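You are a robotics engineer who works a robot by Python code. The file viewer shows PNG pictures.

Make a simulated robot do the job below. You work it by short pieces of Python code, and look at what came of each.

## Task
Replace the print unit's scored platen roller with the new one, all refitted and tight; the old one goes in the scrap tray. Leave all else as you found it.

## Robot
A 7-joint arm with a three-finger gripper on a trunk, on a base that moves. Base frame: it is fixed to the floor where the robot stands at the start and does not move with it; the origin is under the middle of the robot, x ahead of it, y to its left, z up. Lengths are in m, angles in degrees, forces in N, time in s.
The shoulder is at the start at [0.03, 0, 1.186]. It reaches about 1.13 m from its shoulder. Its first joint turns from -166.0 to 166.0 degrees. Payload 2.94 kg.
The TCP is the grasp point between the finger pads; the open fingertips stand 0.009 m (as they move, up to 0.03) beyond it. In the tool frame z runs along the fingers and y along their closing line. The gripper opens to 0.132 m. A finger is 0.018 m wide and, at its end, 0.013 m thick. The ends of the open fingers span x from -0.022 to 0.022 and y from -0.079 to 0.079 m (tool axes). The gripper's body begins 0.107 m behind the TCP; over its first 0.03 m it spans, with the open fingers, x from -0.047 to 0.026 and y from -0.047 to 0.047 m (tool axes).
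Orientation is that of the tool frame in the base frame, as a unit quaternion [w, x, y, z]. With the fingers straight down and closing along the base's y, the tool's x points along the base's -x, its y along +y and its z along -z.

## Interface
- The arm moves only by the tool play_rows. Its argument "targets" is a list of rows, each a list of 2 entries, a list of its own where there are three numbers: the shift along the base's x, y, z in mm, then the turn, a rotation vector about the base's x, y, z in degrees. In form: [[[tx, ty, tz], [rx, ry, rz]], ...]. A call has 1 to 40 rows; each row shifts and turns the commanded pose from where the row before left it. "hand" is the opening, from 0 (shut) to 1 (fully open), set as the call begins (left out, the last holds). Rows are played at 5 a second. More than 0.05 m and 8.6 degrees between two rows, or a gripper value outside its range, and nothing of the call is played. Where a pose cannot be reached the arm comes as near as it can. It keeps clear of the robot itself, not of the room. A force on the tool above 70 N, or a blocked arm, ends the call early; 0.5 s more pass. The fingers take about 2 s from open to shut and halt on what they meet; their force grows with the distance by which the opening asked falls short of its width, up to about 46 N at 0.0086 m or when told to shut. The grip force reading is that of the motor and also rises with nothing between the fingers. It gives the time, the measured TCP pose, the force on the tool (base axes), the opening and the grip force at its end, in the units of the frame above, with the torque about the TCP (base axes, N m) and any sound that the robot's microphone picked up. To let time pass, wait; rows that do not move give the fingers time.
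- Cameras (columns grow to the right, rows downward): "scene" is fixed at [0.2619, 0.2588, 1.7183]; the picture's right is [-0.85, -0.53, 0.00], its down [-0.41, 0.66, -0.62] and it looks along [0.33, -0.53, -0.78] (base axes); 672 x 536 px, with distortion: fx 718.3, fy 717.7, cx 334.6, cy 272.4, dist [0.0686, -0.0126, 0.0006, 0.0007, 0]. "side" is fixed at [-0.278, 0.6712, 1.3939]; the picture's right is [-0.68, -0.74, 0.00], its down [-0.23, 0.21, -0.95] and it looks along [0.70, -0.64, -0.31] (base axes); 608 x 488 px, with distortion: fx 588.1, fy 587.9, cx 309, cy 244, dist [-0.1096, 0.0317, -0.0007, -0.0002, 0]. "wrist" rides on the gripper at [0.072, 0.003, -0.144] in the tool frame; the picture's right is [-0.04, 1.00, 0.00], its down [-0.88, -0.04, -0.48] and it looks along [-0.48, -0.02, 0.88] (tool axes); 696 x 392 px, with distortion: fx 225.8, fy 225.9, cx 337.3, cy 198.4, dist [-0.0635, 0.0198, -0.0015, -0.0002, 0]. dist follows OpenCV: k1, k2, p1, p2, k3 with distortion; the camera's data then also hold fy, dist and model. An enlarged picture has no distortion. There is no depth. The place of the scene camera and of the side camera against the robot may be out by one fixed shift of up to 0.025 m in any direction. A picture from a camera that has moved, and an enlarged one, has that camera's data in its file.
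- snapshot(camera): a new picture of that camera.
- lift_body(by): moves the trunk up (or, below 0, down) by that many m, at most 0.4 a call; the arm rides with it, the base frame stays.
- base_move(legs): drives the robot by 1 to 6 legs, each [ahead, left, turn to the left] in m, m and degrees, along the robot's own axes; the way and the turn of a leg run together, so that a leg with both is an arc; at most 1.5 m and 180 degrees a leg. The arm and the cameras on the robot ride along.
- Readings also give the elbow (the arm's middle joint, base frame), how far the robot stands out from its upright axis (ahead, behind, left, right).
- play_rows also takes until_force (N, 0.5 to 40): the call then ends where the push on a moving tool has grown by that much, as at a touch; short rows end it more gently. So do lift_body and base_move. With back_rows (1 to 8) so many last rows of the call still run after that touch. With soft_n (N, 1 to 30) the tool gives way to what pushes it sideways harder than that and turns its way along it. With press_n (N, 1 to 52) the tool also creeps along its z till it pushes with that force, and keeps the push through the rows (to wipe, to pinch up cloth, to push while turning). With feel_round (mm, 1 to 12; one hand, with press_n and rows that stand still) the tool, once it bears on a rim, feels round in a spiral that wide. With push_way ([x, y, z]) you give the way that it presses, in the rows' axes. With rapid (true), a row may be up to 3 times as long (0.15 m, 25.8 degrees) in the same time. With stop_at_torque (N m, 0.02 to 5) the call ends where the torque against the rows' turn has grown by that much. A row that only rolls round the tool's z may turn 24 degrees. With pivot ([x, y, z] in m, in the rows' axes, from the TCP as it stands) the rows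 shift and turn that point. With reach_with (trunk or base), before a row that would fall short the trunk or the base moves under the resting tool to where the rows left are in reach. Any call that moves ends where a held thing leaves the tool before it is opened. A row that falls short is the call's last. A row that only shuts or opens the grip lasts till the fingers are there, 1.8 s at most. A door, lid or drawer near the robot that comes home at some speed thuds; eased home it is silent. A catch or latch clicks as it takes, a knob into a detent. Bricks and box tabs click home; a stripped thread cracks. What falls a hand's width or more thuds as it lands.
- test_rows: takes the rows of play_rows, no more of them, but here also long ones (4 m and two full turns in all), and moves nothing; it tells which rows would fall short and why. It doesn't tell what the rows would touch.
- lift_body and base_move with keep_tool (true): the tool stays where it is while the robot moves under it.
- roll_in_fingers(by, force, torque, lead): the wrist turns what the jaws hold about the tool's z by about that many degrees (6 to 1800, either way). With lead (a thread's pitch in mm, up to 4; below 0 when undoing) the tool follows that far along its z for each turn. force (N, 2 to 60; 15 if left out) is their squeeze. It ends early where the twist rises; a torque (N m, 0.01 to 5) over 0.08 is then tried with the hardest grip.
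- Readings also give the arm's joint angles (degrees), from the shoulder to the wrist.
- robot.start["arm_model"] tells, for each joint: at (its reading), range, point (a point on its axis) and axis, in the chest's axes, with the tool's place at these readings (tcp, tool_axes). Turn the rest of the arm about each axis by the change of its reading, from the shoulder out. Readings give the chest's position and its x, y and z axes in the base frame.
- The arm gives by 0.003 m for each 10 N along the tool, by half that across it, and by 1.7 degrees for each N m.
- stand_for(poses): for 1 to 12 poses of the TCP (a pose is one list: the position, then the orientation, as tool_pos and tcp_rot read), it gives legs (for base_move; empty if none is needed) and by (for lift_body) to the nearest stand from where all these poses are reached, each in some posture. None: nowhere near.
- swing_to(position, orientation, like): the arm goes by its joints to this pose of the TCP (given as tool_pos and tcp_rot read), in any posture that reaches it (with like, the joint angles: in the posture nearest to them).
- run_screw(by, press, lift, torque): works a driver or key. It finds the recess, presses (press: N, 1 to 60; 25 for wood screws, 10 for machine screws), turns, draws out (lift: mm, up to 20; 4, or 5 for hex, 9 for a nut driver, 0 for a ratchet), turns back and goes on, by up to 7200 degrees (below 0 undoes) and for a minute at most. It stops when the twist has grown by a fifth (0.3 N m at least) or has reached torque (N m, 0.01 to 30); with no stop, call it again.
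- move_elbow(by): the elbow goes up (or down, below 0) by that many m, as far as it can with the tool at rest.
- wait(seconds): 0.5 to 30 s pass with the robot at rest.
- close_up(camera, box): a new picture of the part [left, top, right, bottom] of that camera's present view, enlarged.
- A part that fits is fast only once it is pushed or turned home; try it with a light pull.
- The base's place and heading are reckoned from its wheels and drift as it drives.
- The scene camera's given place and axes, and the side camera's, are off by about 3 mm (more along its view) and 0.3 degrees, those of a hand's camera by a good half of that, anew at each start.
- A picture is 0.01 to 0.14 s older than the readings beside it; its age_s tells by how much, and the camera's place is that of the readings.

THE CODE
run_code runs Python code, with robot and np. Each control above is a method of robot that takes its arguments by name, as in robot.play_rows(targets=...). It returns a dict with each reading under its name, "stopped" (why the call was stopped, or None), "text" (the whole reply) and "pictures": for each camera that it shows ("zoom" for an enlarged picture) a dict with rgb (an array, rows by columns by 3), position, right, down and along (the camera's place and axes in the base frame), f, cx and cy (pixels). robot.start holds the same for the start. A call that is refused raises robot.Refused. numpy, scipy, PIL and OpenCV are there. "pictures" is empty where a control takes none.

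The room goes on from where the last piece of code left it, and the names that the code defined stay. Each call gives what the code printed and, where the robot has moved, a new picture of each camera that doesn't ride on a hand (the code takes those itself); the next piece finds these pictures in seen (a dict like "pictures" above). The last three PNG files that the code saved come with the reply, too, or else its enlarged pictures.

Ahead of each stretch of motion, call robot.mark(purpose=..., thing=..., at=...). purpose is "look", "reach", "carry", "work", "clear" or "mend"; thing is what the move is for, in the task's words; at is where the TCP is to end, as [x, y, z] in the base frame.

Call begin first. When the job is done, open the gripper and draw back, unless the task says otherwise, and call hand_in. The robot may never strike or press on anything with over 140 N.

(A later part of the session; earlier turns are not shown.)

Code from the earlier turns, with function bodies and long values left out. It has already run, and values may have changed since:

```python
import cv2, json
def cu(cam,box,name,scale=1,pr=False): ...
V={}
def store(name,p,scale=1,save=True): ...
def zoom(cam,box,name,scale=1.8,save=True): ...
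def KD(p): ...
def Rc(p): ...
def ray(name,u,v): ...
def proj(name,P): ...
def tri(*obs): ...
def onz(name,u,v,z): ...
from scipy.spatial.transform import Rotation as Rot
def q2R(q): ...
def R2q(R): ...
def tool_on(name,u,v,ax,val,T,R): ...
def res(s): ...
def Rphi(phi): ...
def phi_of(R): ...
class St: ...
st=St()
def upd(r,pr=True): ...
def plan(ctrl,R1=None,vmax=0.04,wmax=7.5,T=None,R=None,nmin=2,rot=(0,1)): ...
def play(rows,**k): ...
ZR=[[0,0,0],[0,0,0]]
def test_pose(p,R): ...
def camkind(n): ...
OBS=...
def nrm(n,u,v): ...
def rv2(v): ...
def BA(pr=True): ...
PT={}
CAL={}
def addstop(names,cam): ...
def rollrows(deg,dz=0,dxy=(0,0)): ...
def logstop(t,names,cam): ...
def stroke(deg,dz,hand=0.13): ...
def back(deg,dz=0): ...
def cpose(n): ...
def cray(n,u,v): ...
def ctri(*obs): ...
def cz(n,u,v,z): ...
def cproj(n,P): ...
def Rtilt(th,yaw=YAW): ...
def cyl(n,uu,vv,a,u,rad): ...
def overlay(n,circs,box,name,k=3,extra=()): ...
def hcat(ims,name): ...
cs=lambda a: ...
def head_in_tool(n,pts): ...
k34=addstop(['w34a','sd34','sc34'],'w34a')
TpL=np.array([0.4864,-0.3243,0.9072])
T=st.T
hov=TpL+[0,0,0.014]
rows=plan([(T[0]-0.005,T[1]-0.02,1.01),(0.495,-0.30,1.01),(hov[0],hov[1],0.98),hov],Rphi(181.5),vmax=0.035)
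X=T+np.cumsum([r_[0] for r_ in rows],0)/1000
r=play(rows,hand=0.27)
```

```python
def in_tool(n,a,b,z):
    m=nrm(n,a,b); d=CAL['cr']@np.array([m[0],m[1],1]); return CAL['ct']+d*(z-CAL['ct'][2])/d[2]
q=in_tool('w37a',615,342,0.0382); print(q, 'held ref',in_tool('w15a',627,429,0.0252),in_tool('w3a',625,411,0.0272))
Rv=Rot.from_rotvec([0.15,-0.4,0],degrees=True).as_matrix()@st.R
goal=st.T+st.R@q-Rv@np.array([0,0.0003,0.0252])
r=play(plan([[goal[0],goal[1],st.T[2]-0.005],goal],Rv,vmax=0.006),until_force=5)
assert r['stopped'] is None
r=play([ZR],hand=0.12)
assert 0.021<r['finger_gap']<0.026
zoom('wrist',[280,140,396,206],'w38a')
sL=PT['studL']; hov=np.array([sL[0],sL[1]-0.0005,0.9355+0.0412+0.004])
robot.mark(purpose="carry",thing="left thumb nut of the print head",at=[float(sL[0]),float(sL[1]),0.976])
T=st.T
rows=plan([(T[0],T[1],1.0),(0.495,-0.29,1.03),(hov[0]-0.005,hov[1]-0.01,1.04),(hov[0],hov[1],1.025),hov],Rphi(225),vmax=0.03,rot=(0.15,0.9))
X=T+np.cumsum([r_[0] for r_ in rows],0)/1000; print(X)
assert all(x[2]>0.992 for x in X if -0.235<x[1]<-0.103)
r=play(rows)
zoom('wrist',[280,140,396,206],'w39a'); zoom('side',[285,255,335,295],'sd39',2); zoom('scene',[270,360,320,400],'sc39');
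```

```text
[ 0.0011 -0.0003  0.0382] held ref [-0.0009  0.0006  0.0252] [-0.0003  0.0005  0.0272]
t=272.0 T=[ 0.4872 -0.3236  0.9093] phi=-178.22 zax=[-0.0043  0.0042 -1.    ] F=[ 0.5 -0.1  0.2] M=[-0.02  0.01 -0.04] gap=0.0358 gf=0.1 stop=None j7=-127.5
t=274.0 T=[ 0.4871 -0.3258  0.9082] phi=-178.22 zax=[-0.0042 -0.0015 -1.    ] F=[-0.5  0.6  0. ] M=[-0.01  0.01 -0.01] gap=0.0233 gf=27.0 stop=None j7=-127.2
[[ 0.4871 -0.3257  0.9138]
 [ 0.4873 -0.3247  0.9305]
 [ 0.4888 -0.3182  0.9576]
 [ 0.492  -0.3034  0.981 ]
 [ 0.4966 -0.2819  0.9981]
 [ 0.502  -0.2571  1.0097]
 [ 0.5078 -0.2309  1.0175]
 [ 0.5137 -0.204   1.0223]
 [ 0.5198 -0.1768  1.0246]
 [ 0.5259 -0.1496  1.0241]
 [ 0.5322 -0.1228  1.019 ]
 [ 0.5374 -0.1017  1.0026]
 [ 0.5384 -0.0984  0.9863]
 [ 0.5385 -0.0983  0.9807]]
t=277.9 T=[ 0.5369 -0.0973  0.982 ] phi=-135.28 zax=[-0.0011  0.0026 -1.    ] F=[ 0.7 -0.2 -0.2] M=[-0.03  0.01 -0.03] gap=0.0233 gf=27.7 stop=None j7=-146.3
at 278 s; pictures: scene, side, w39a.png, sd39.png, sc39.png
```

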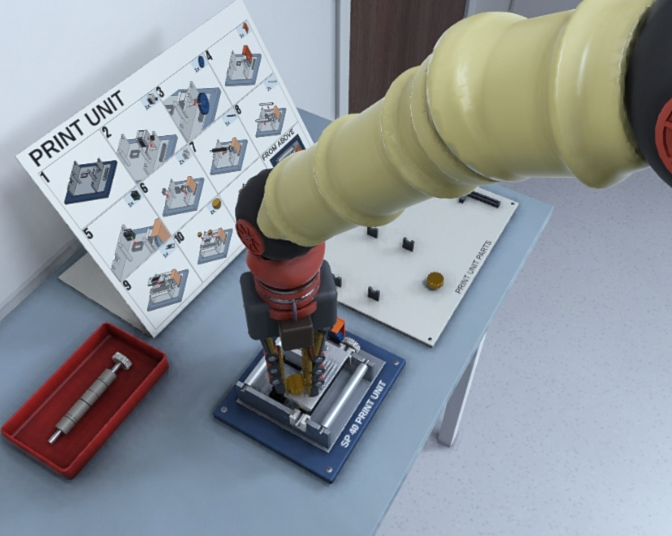

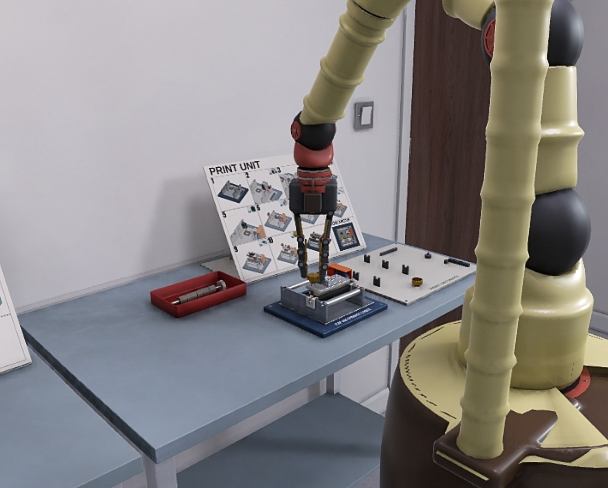

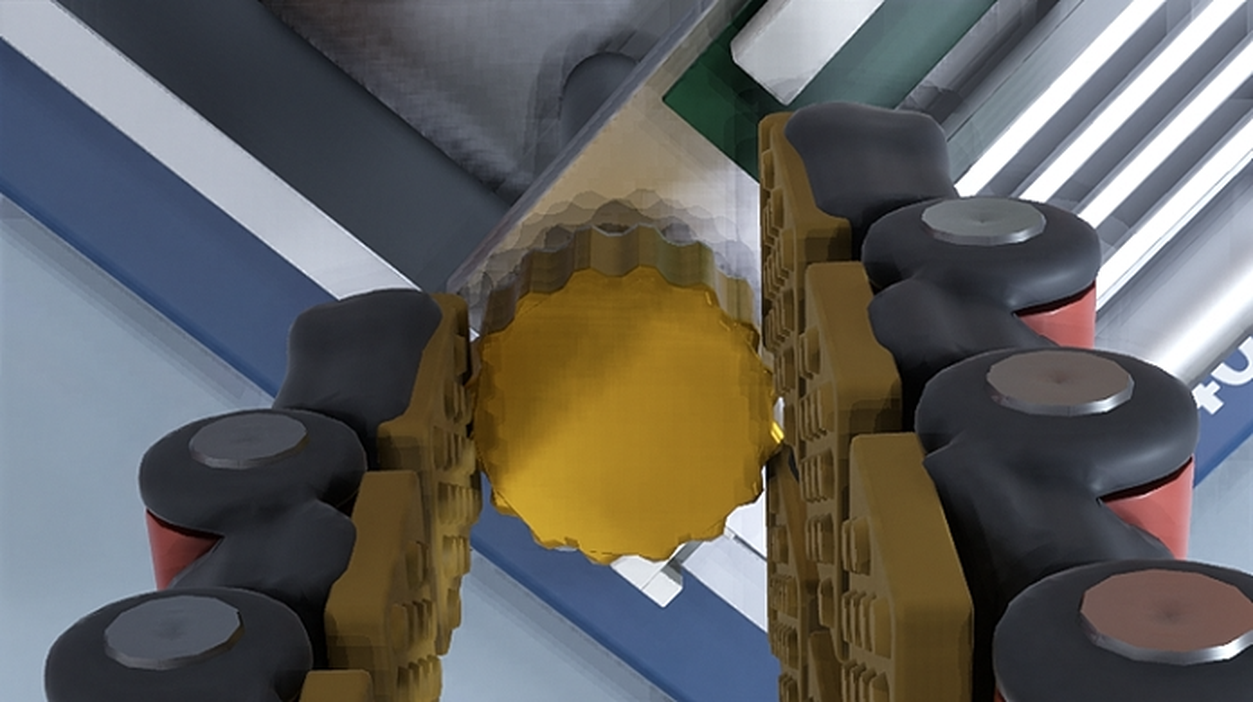

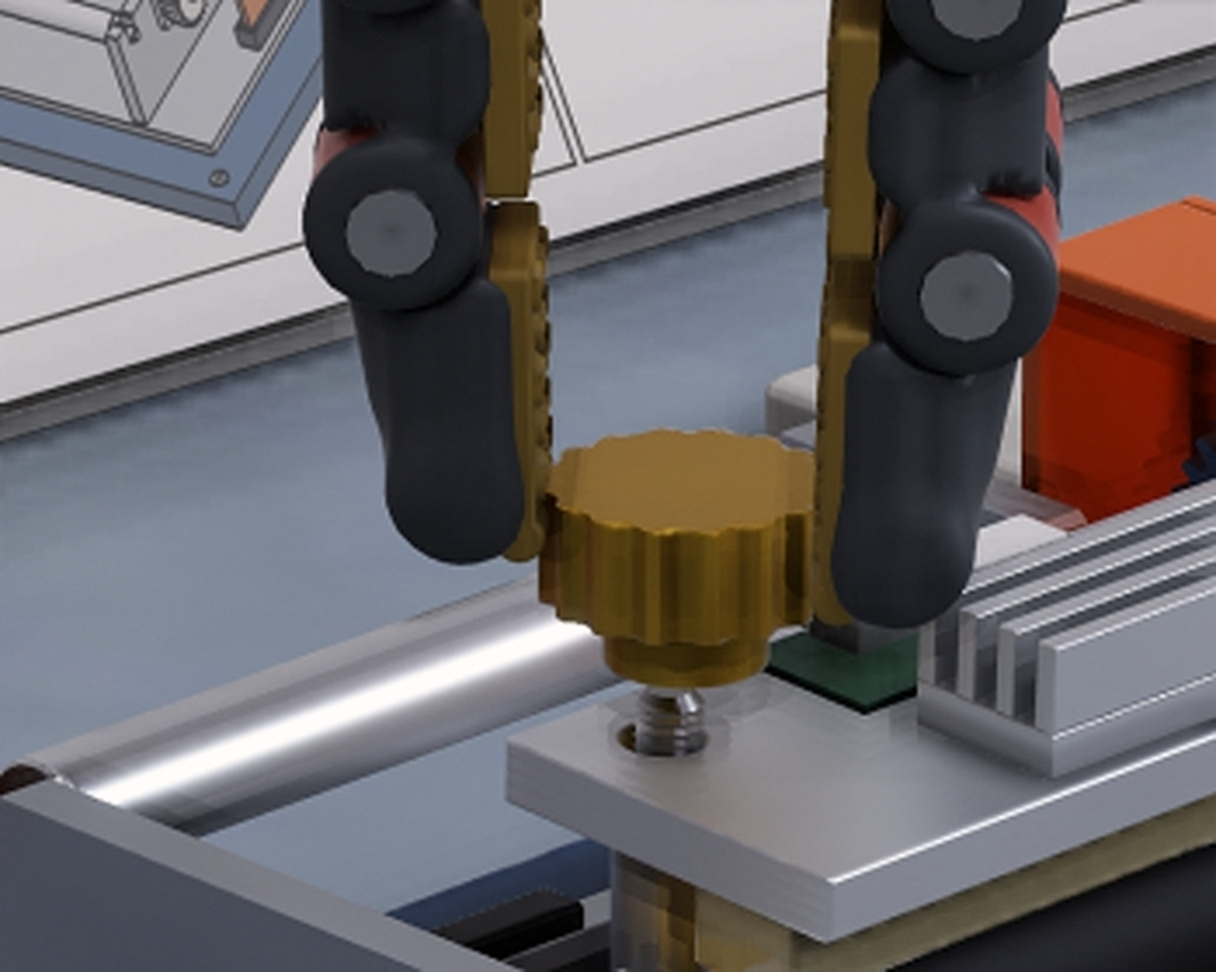

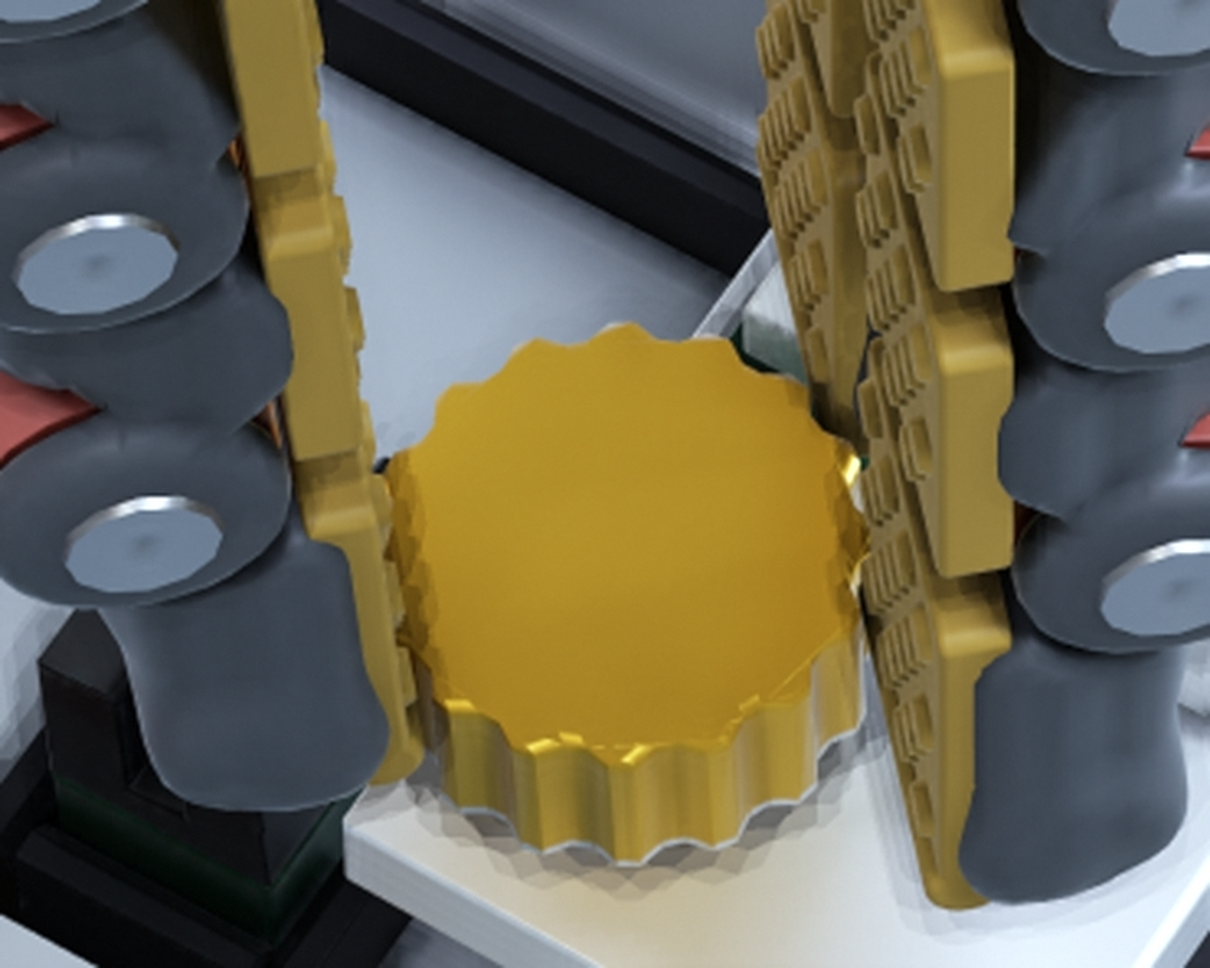

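```python
refL=ctri(('u_sc',428,695),('u_sd2',304,404))[0]; refR=ctri(('u_sc',759,228),('u_sd2',724,251))[0]
P,e=ctri(('sc39',624,543),('sd39',686,481)); print(P,e,(P-refL)*1000, refL, PT['nutL'],PT['studL'])
overlay('sd39',[(P,[0,0,1],0.0125,'lime'),(P-[0,0,0.016],[0,0,1],0.007,'lime'),(np.r_[refL[:2],0.9345],[0,0,1],0.003,'red')],(500,400,860,780),'o1');
overlay('sc39',[(P,[0,0,1],0.0125,'lime')],(360,300,900,880),'o2',k=2);
```

```text
[ 0.5359 -0.0973  0.9558] [0.01 0.01] [-2.6955  0.6437  8.5459] [ 0.5385 -0.0979  0.9473] [ 0.5384 -0.0977  0.9473] [ 0.5385 -0.0978  0.9362]
at 278 s; pictures: o1.png, o2.png
```

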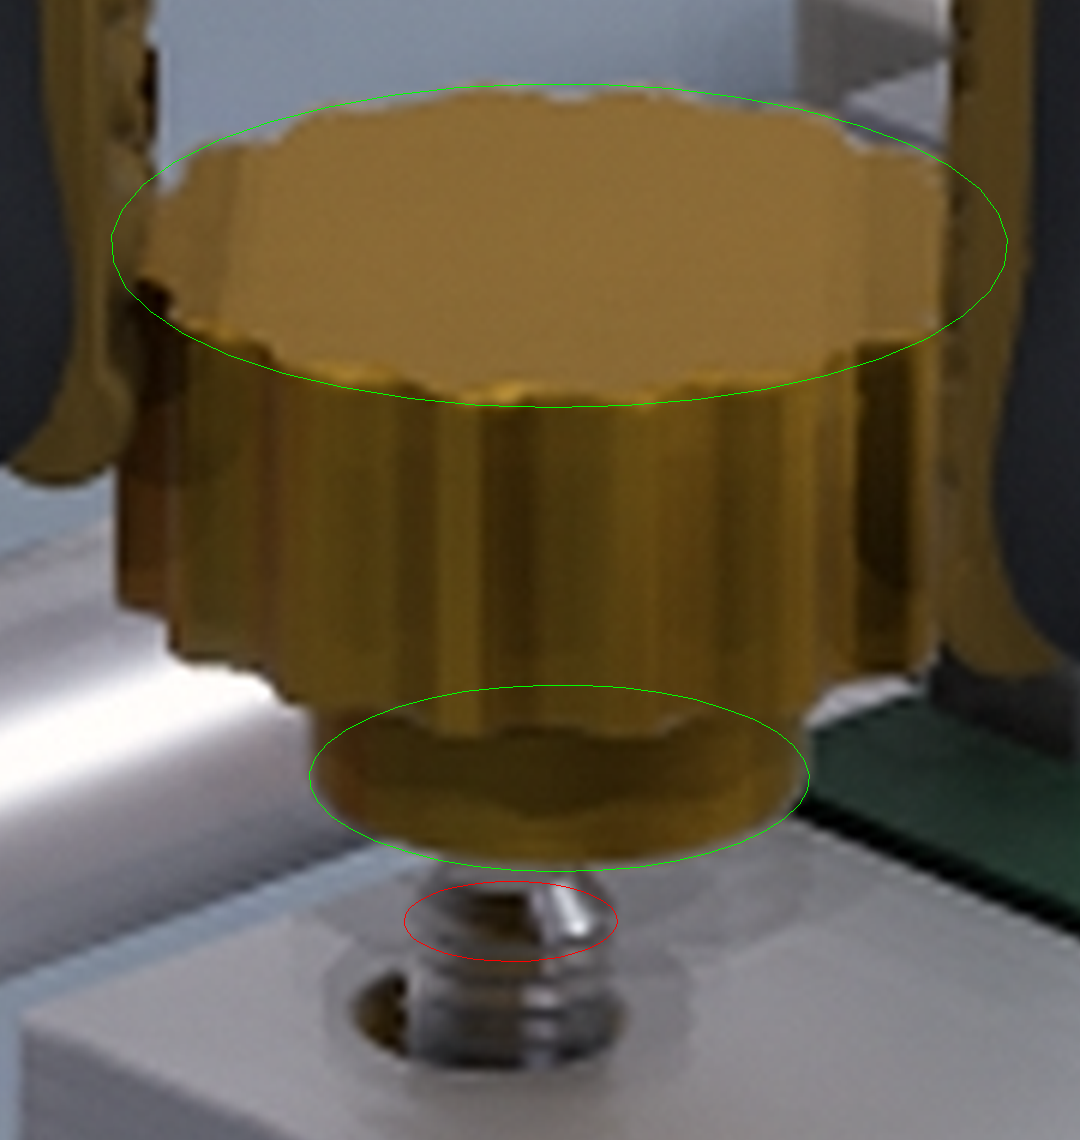

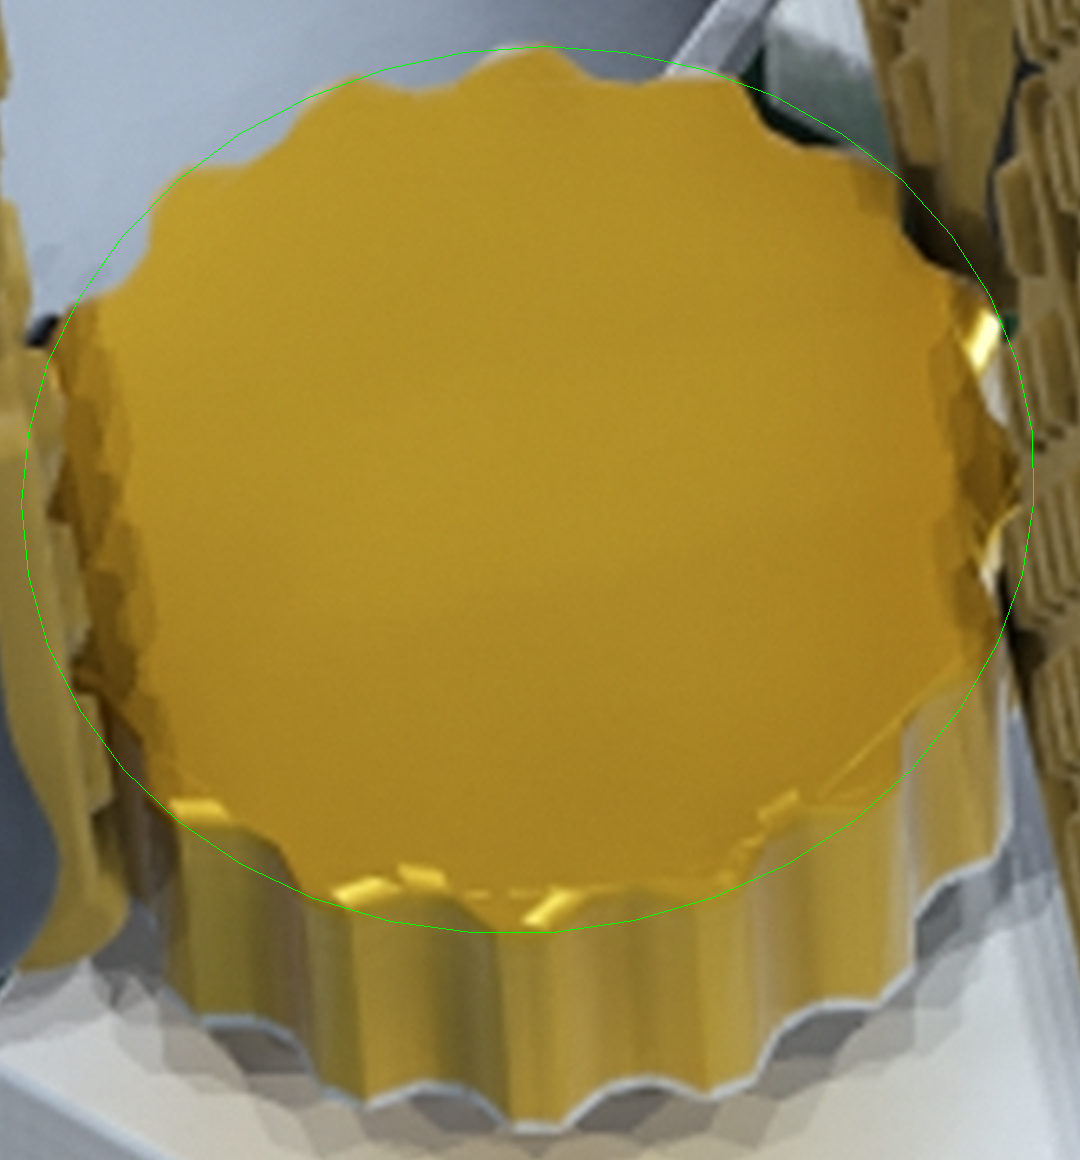

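```python
r=play([[[1.4,-0.3,-1.0],[0,0,0]],[[1.2,-0.3,-1.2],[0,0,0]]])
zoom('side',[285,255,335,295],'sd40',2); zoom('scene',[270,360,320,400],'sc40')
def track(a,b,box):
    A=V[a]['rgb'].astype(np.float32); B=V[b]['rgb'].astype(np.float32); s=V[a]['sx']
    x0,y0,x1,y1=[int(c/s) for c in box]; m=cv2.matchTemplate(B,A[y0:y1,x0:x1],cv2.TM_CCOEFF_NORMED)
    j,i=np.unravel_index(m.argmax(),m.shape)
    def sub(l,c,r_): return 0.5*(l-r_)/(l-2*c+r_)
    return np.array([i+sub(*m[j,i-1:i+2])-x0,j+sub(*m[j-1:j+2,i])-y0])*s,m.max()
def nutpos(sc,sd):
    a,qa=track('sc39',sc,(400,420,860,800)); b,qb=track('sd39',sd,(540,440,830,660))
    P,e=ctri((sc,624+a[0],543+a[1]),(sd,686+b[0],481+b[1])); return P,e,qa,qb
P,*o=nutpos('sc40','sd40'); print((P-refL)*1000,o)
```

```text
t=278.8 T=[ 0.5406 -0.0997  0.9792] phi=-135.28 zax=[-0.0011  0.0026 -1.    ] F=[-0.6 -0.3 -0.9] M=[ 0.02  0.02 -0.01] gap=0.0233 gf=28.1 stop=None j7=-146.2
[1.181  0.0671 6.6684] [array([0.06, 0.06]), np.float32(0.9520161), np.float32(0.96866894)]
at 279 s; pictures: scene, side, sd40.png, sc40.png
```

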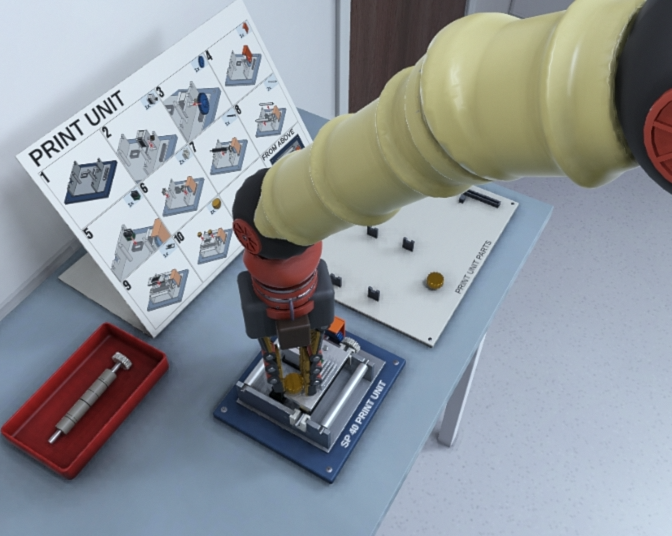

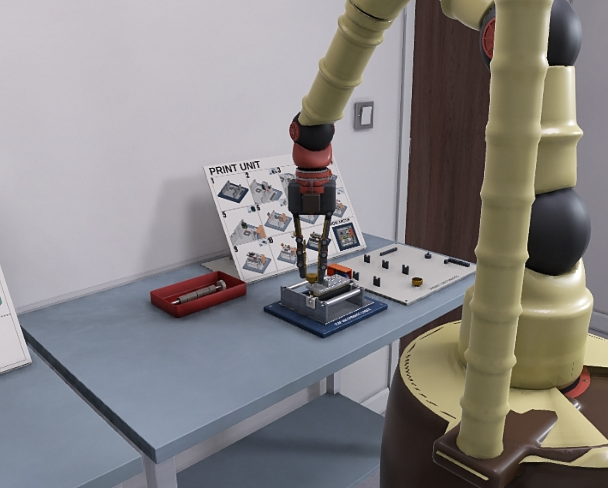

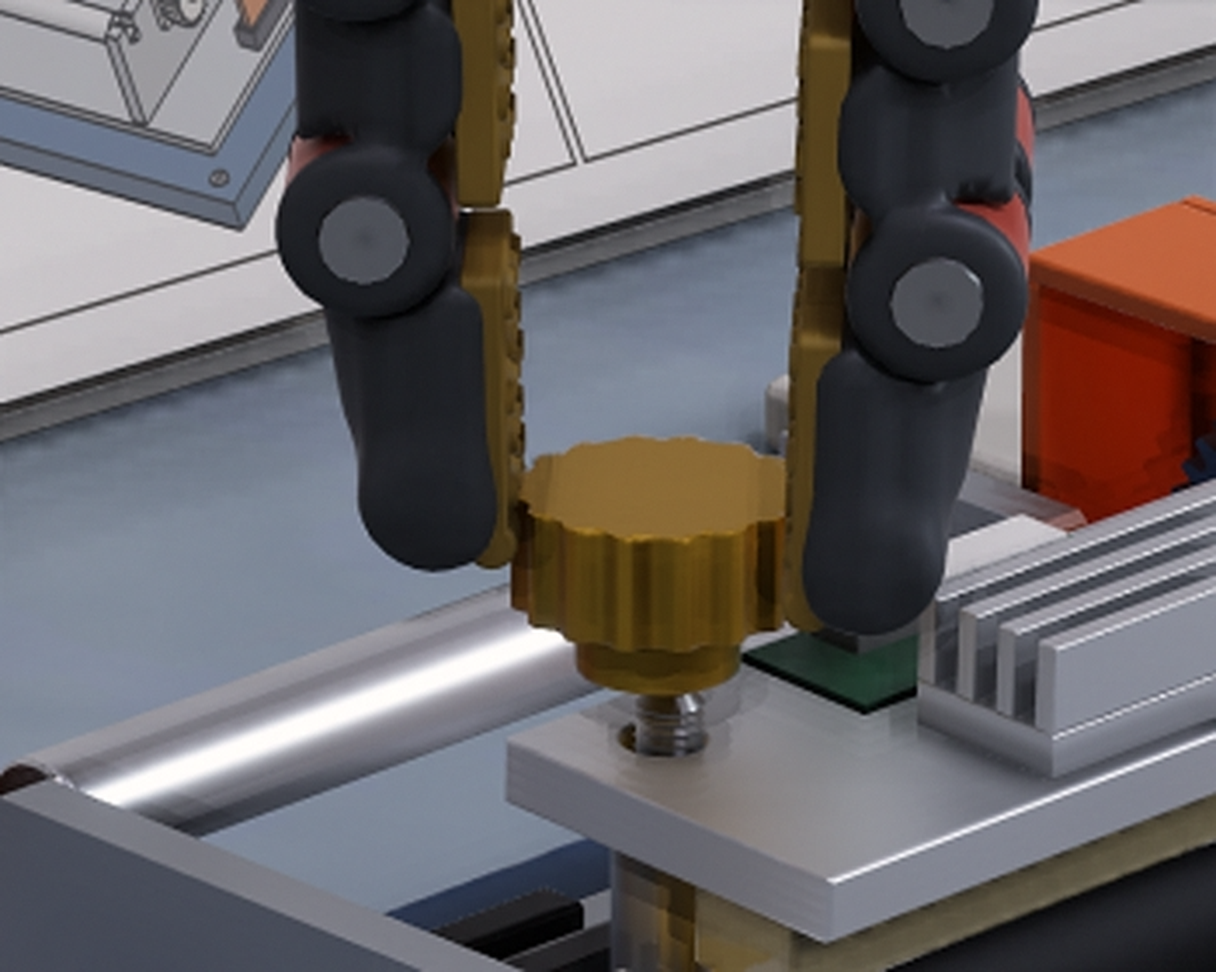

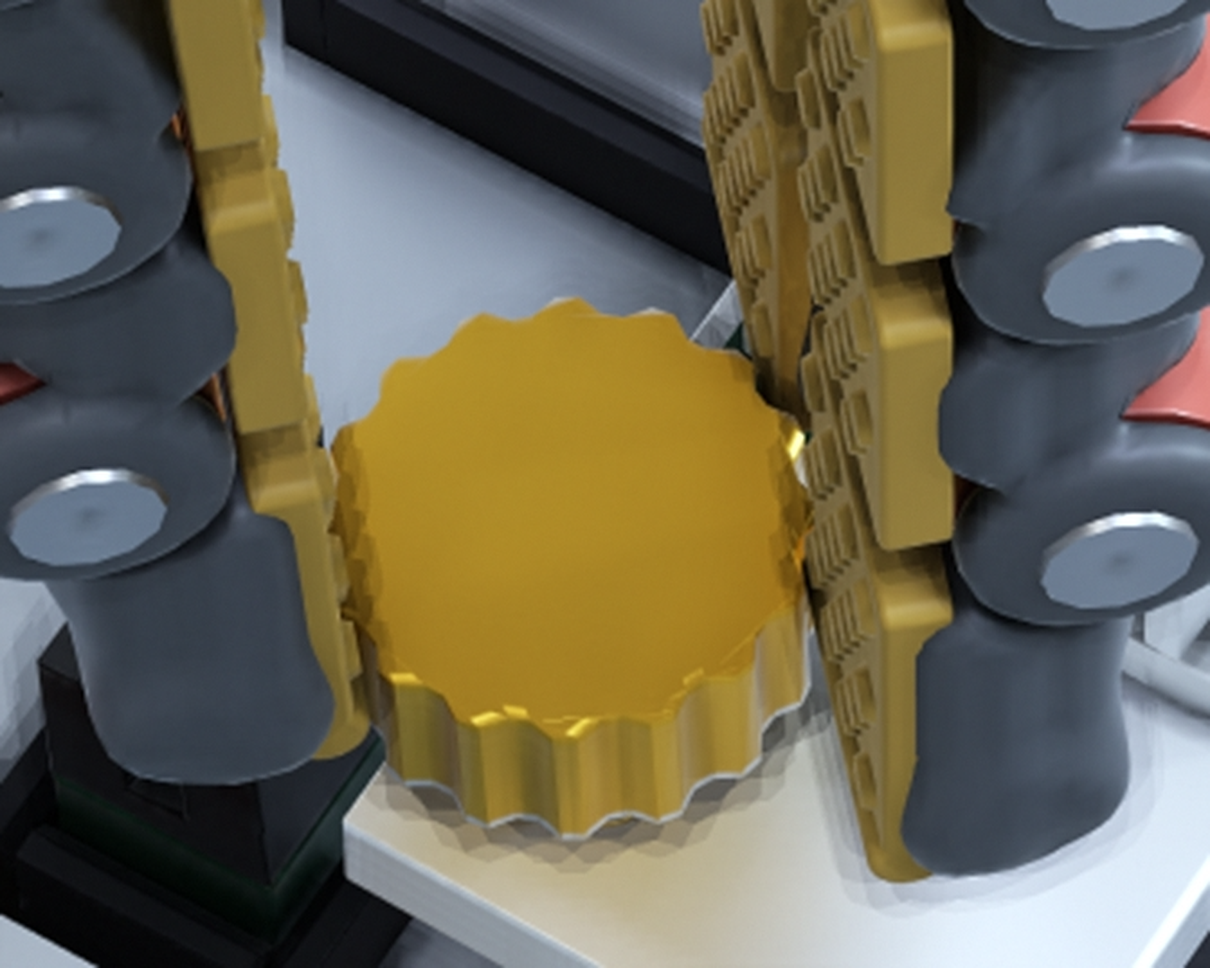

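```python
r=play([[[-0.9,0,-0.5],[0,0,0]]]+[[[0,0,-0.8],[0,0,0]]]*6,until_force=3)
zoom('side',[285,255,335,295],'sd41',2); zoom('scene',[270,360,320,400],'sc41',save=False)
P,*o=nutpos('sc41','sd41'); print((P-refL)*1000,o)
```

```text
t=280.2 T=[ 0.5385 -0.0982  0.9782] phi=-135.28 zax=[-0.0011  0.0026 -1.    ] F=[-1.4  1.5 -1.6] M=[0.04 0.   0.02] gap=0.0233 gf=28.3 stop=stopped in row 5: the force on the tool changed by as much as was asked; the commanded pose now lies on the row's line, as far along as the tool got j7=-146.4
[-0.3112  0.2729  4.2983] [array([0.05, 0.05]), np.float32(0.9618245), np.float32(0.8403549)]
at 280 s; pictures: scene, side, sd41.png
```

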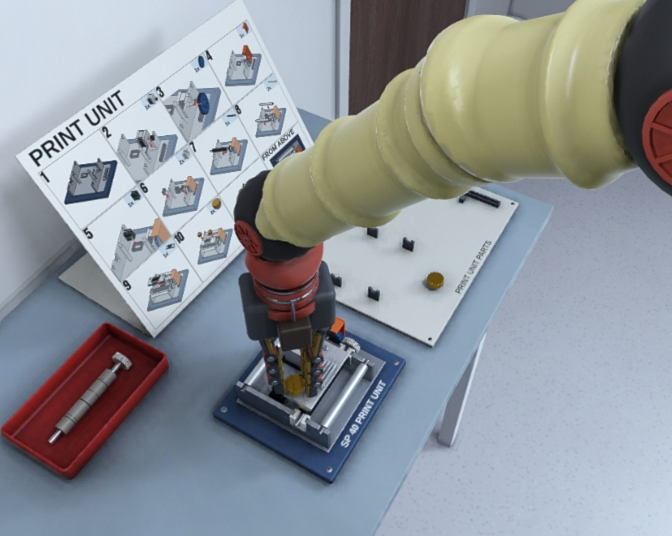

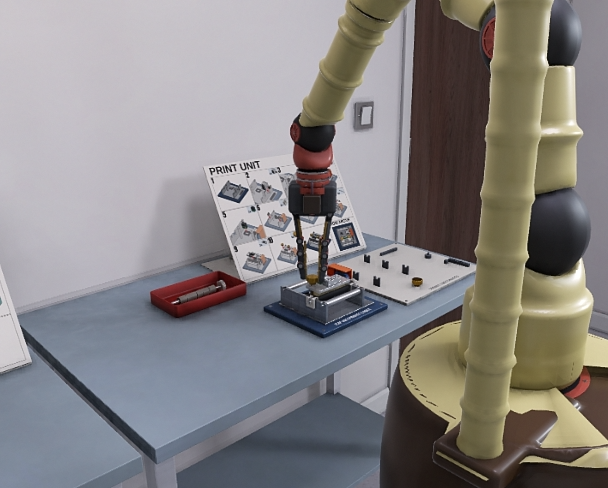

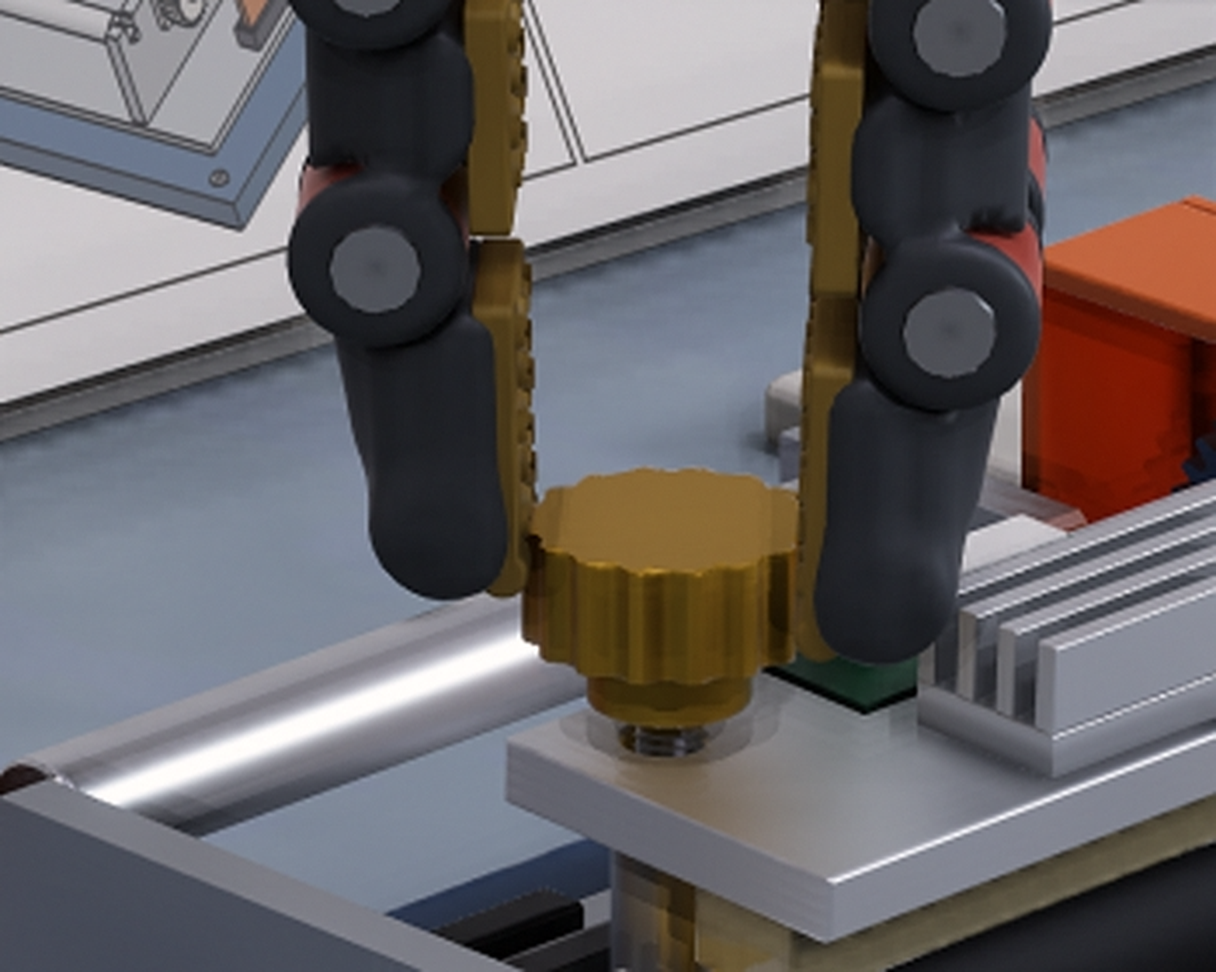

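```python
robot.mark(purpose="work",thing="left thumb nut of the print head",at=[0.5385,-0.0978,0.9745])
r=play([[[0,0,-1.0],[0,0,0]]]+rollrows(-285,-0.8),stop_at_torque=0.15)
zoom('side',[285,255,335,295],'sd42',2); zoom('wrist',[280,140,396,206],'w42a');
```

```text
t=283.7 T=[ 0.539  -0.0968  0.9776] phi=-60.35 zax=[-0.0098  0.0057 -0.9999] F=[-3.4  3.5  1.8] M=[ 0.18  0.11 -0.01] gap=0.0233 gf=28.3 stop=None j7=139.0
at 284 s; pictures: scene, side, sd42.png, w42a.png
```

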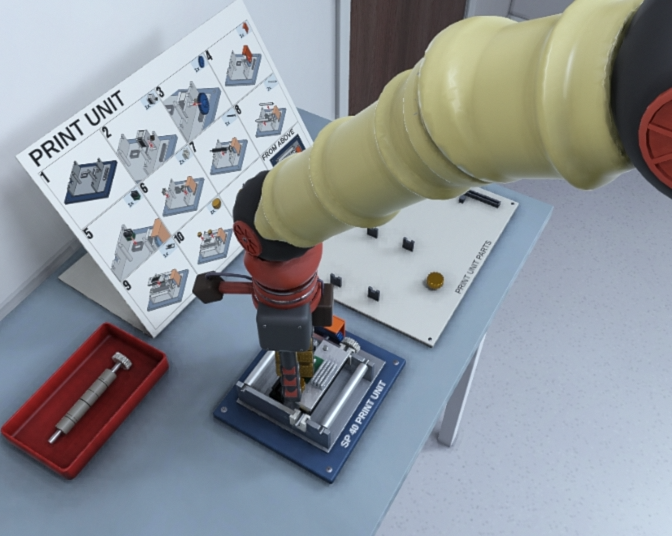

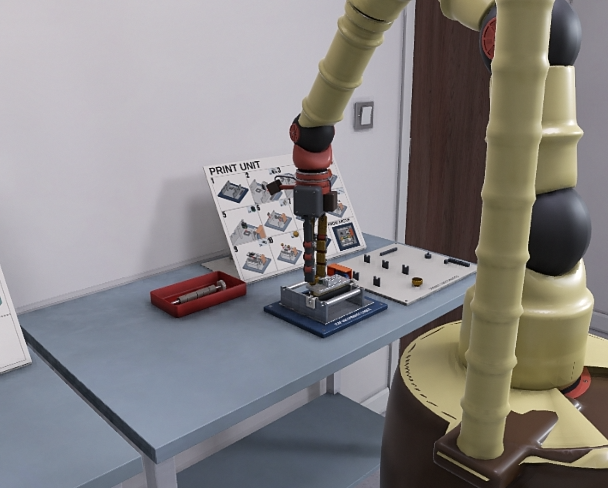

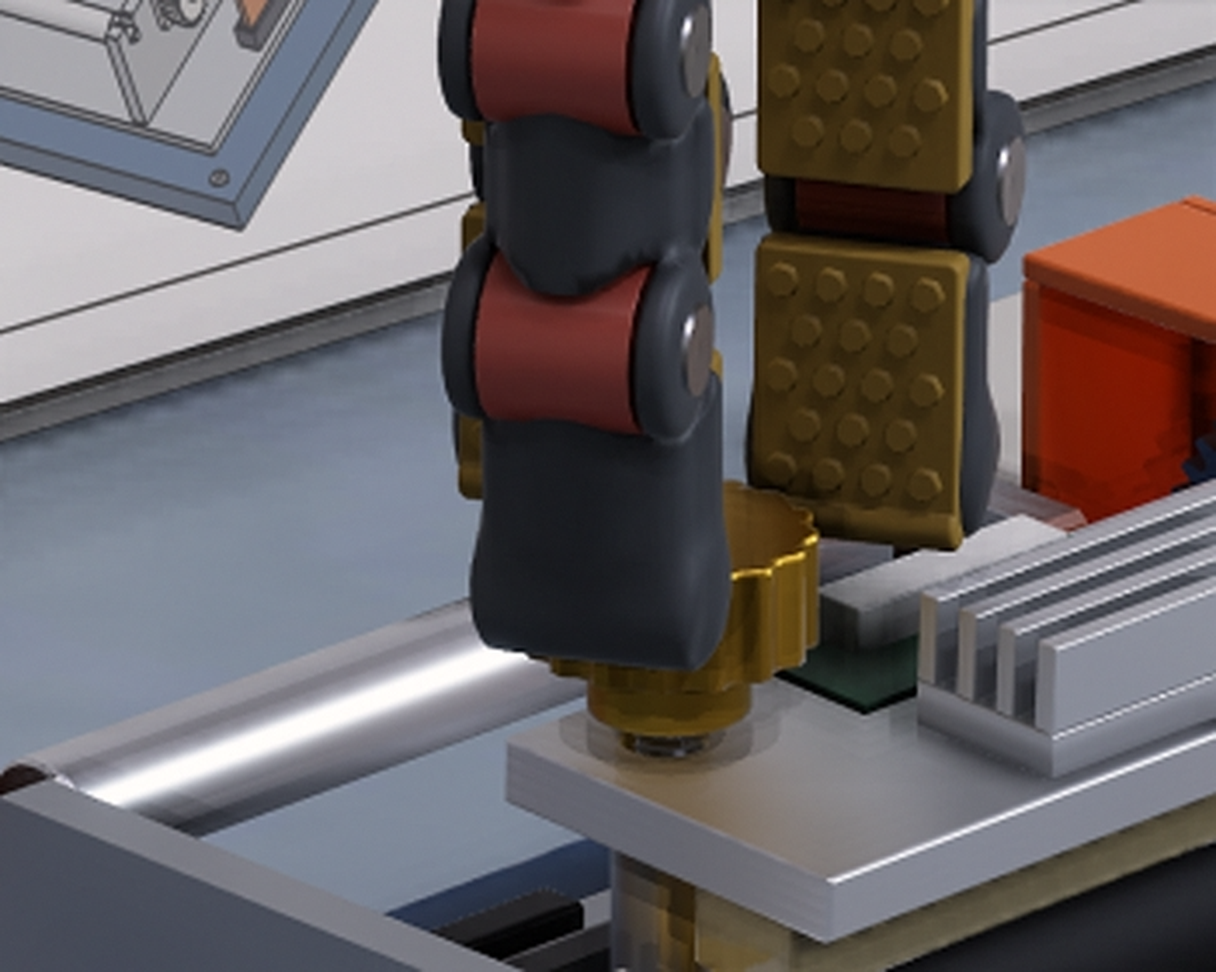

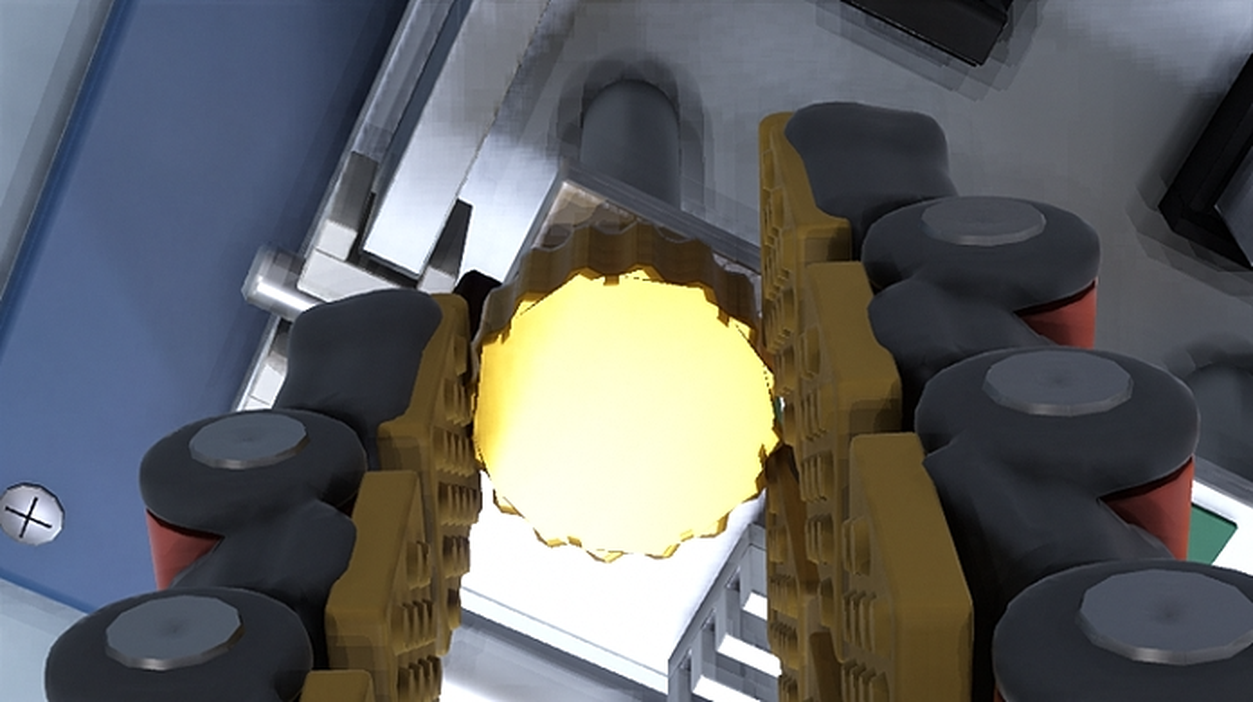

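```python
def tstroke(deg,dz,hand=0.13,tq=0.1):
    r=play([ZR],hand=hand)
    assert 0.021<r['finger_gap']<0.026,'no nut'
    return play(rollrows(deg,dz),stop_at_torque=tq)
def tback(deg,dz=0,dxy=(0,0)):
    r=play([ZR]+rollrows(deg,dz,dxy),hand=0.25,stop_at_torque=0.3); assert r['stopped'] is None; return r
tback(285,0.0,(-0.3,0.3))
zoom('side',[285,255,335,295],'sd43',2)
r=tstroke(-285,-0.8); assert r['stopped'] is None
tback(285,0.1)
r=tstroke(-285,-0.8); assert r['stopped'] is None
tback(285,0.4)
zoom('side',[285,255,335,295],'sd44',2); zoom('wrist',[280,140,396,206],'w44a');
```

```text
t=288.0 T=[ 0.5389 -0.0986  0.9755] phi=-134.67 zax=[-0.004  0.006 -1.   ] F=[ 0.3 -0.1 -0.2] M=[-0.05  0.02  0.01] gap=0.0335 gf=0.1 stop=None j7=-146.9
t=289.3 T=[ 0.54   -0.0991  0.9748] phi=-134.92 zax=[-0.0022  0.0052 -1.    ] F=[ 1.2 -1.3 -0.3] M=[ 0.   -0.01 -0.02] gap=0.0241 gf=26.4 stop=None j7=-146.5
t=292.5 T=[ 0.5403 -0.0968  0.9743] phi=-60.46 zax=[-0.0059  0.0067 -1.    ] F=[0.9 3.3 0.3] M=[0.22 0.06 0.02] gap=0.0241 gf=26.6 stop=None j7=138.9
t=296.4 T=[ 0.5398 -0.0992  0.9739] phi=-134.77 zax=[ 0.0004  0.0063 -1.    ] F=[-0.4  0.   0.7] M=[ 0.01 -0.02 -0.02] gap=0.0325 gf=0.1 stop=None j7=-146.9
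t=297.6 T=[ 0.54   -0.0996  0.9734] phi=-135.28 zax=[-0.004  0.006 -1.   ] F=[0.2 1.9 0.5] M=[ 0.   -0.01 -0.02] gap=0.0237 gf=29.9 stop=None j7=-146.4
t=300.8 T=[ 0.5394 -0.098   0.9729] phi=-60.34 zax=[-0.0073  0.0043 -1.    ] F=[-0.8  4.   4.1] M=[0.24 0.16 0.02] gap=0.0233 gf=28.8 stop=None j7=138.6
t=305.4 T=[ 0.5392 -0.0981  0.9727] phi=-173.19 zax=[-0.007  -0.0018 -1.    ] F=[ 1.  -2.5  4.6] M=[-0.18 -0.03  0.02] gap=0.0331 gf=0.1 stop=stopped in row 15: the torque grew by the amount asked; the commanded pose is now the measured one j7=-107.3
Traceback (most recent call last):
  File "code77", line 13, in <module>
    tback(285,0.4)
    ~~~~~^^^^^^^^^
  File "code77", line 7, in tback
    r=play([ZR]+rollrows(deg,dz,dxy),hand=0.25,stop_at_torque=0.3); assert r['stopped'] is None; return r
                                                                           ^^^^^^^^^^^^^^^^^^^^
AssertionError
at 306 s; pictures: scene, side, sd43.png
```

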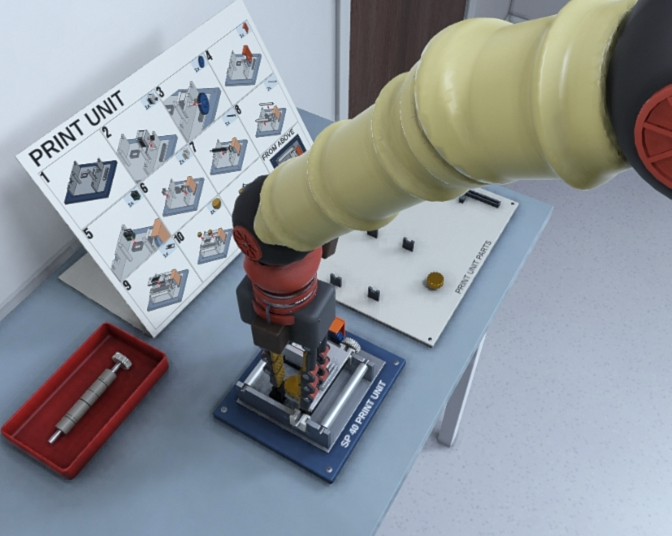

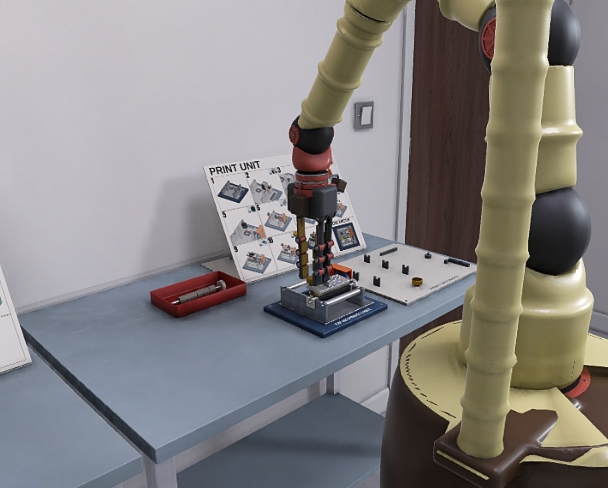

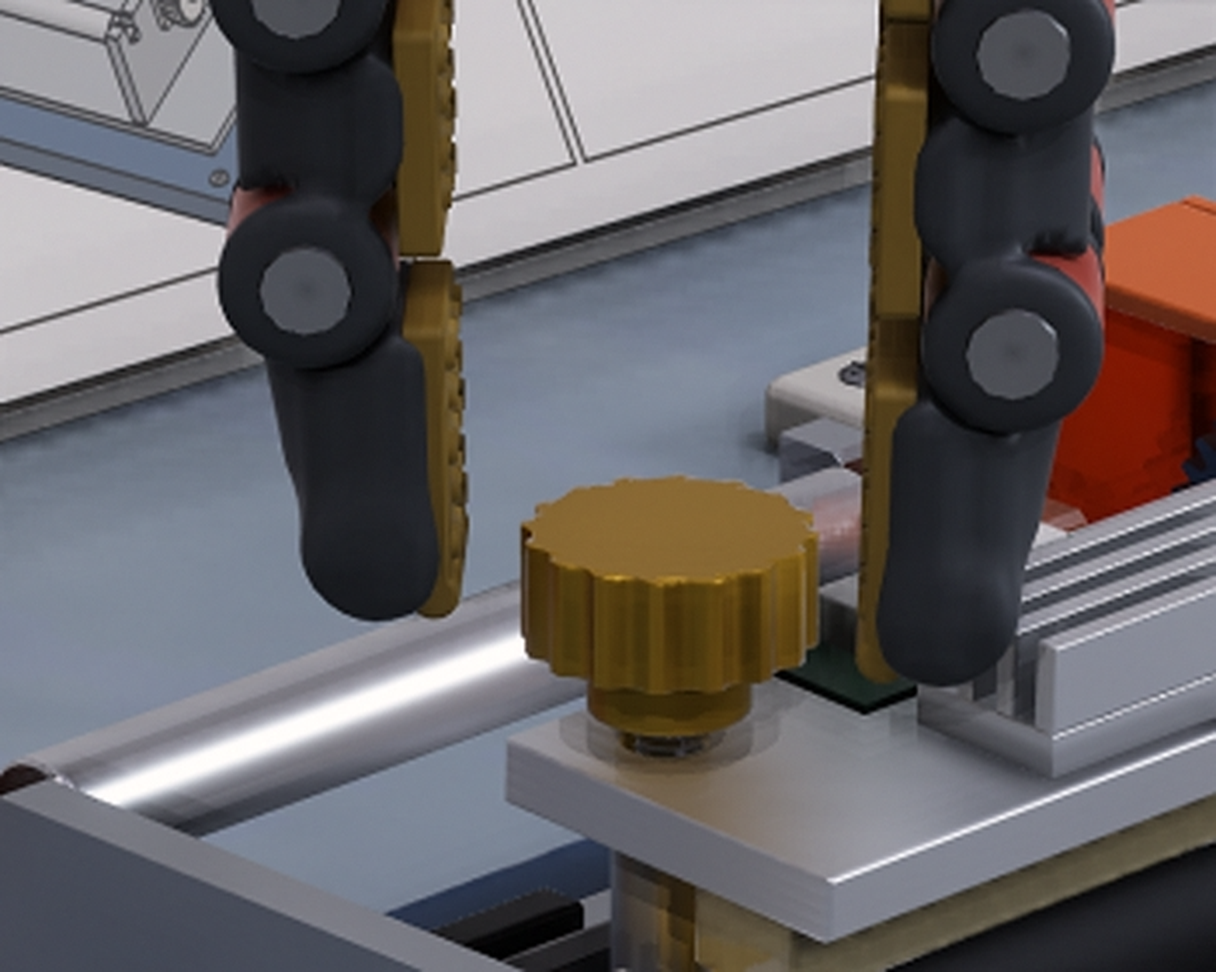

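```python
zoom('side',[285,255,335,295],'sd44',2); zoom('wrist',[280,140,396,206],'w44a'); zoom('scene',[262,335,374,425],'sc44');
```

```text
at 306 s; pictures: sd44.png, w44a.png, sc44.png
```

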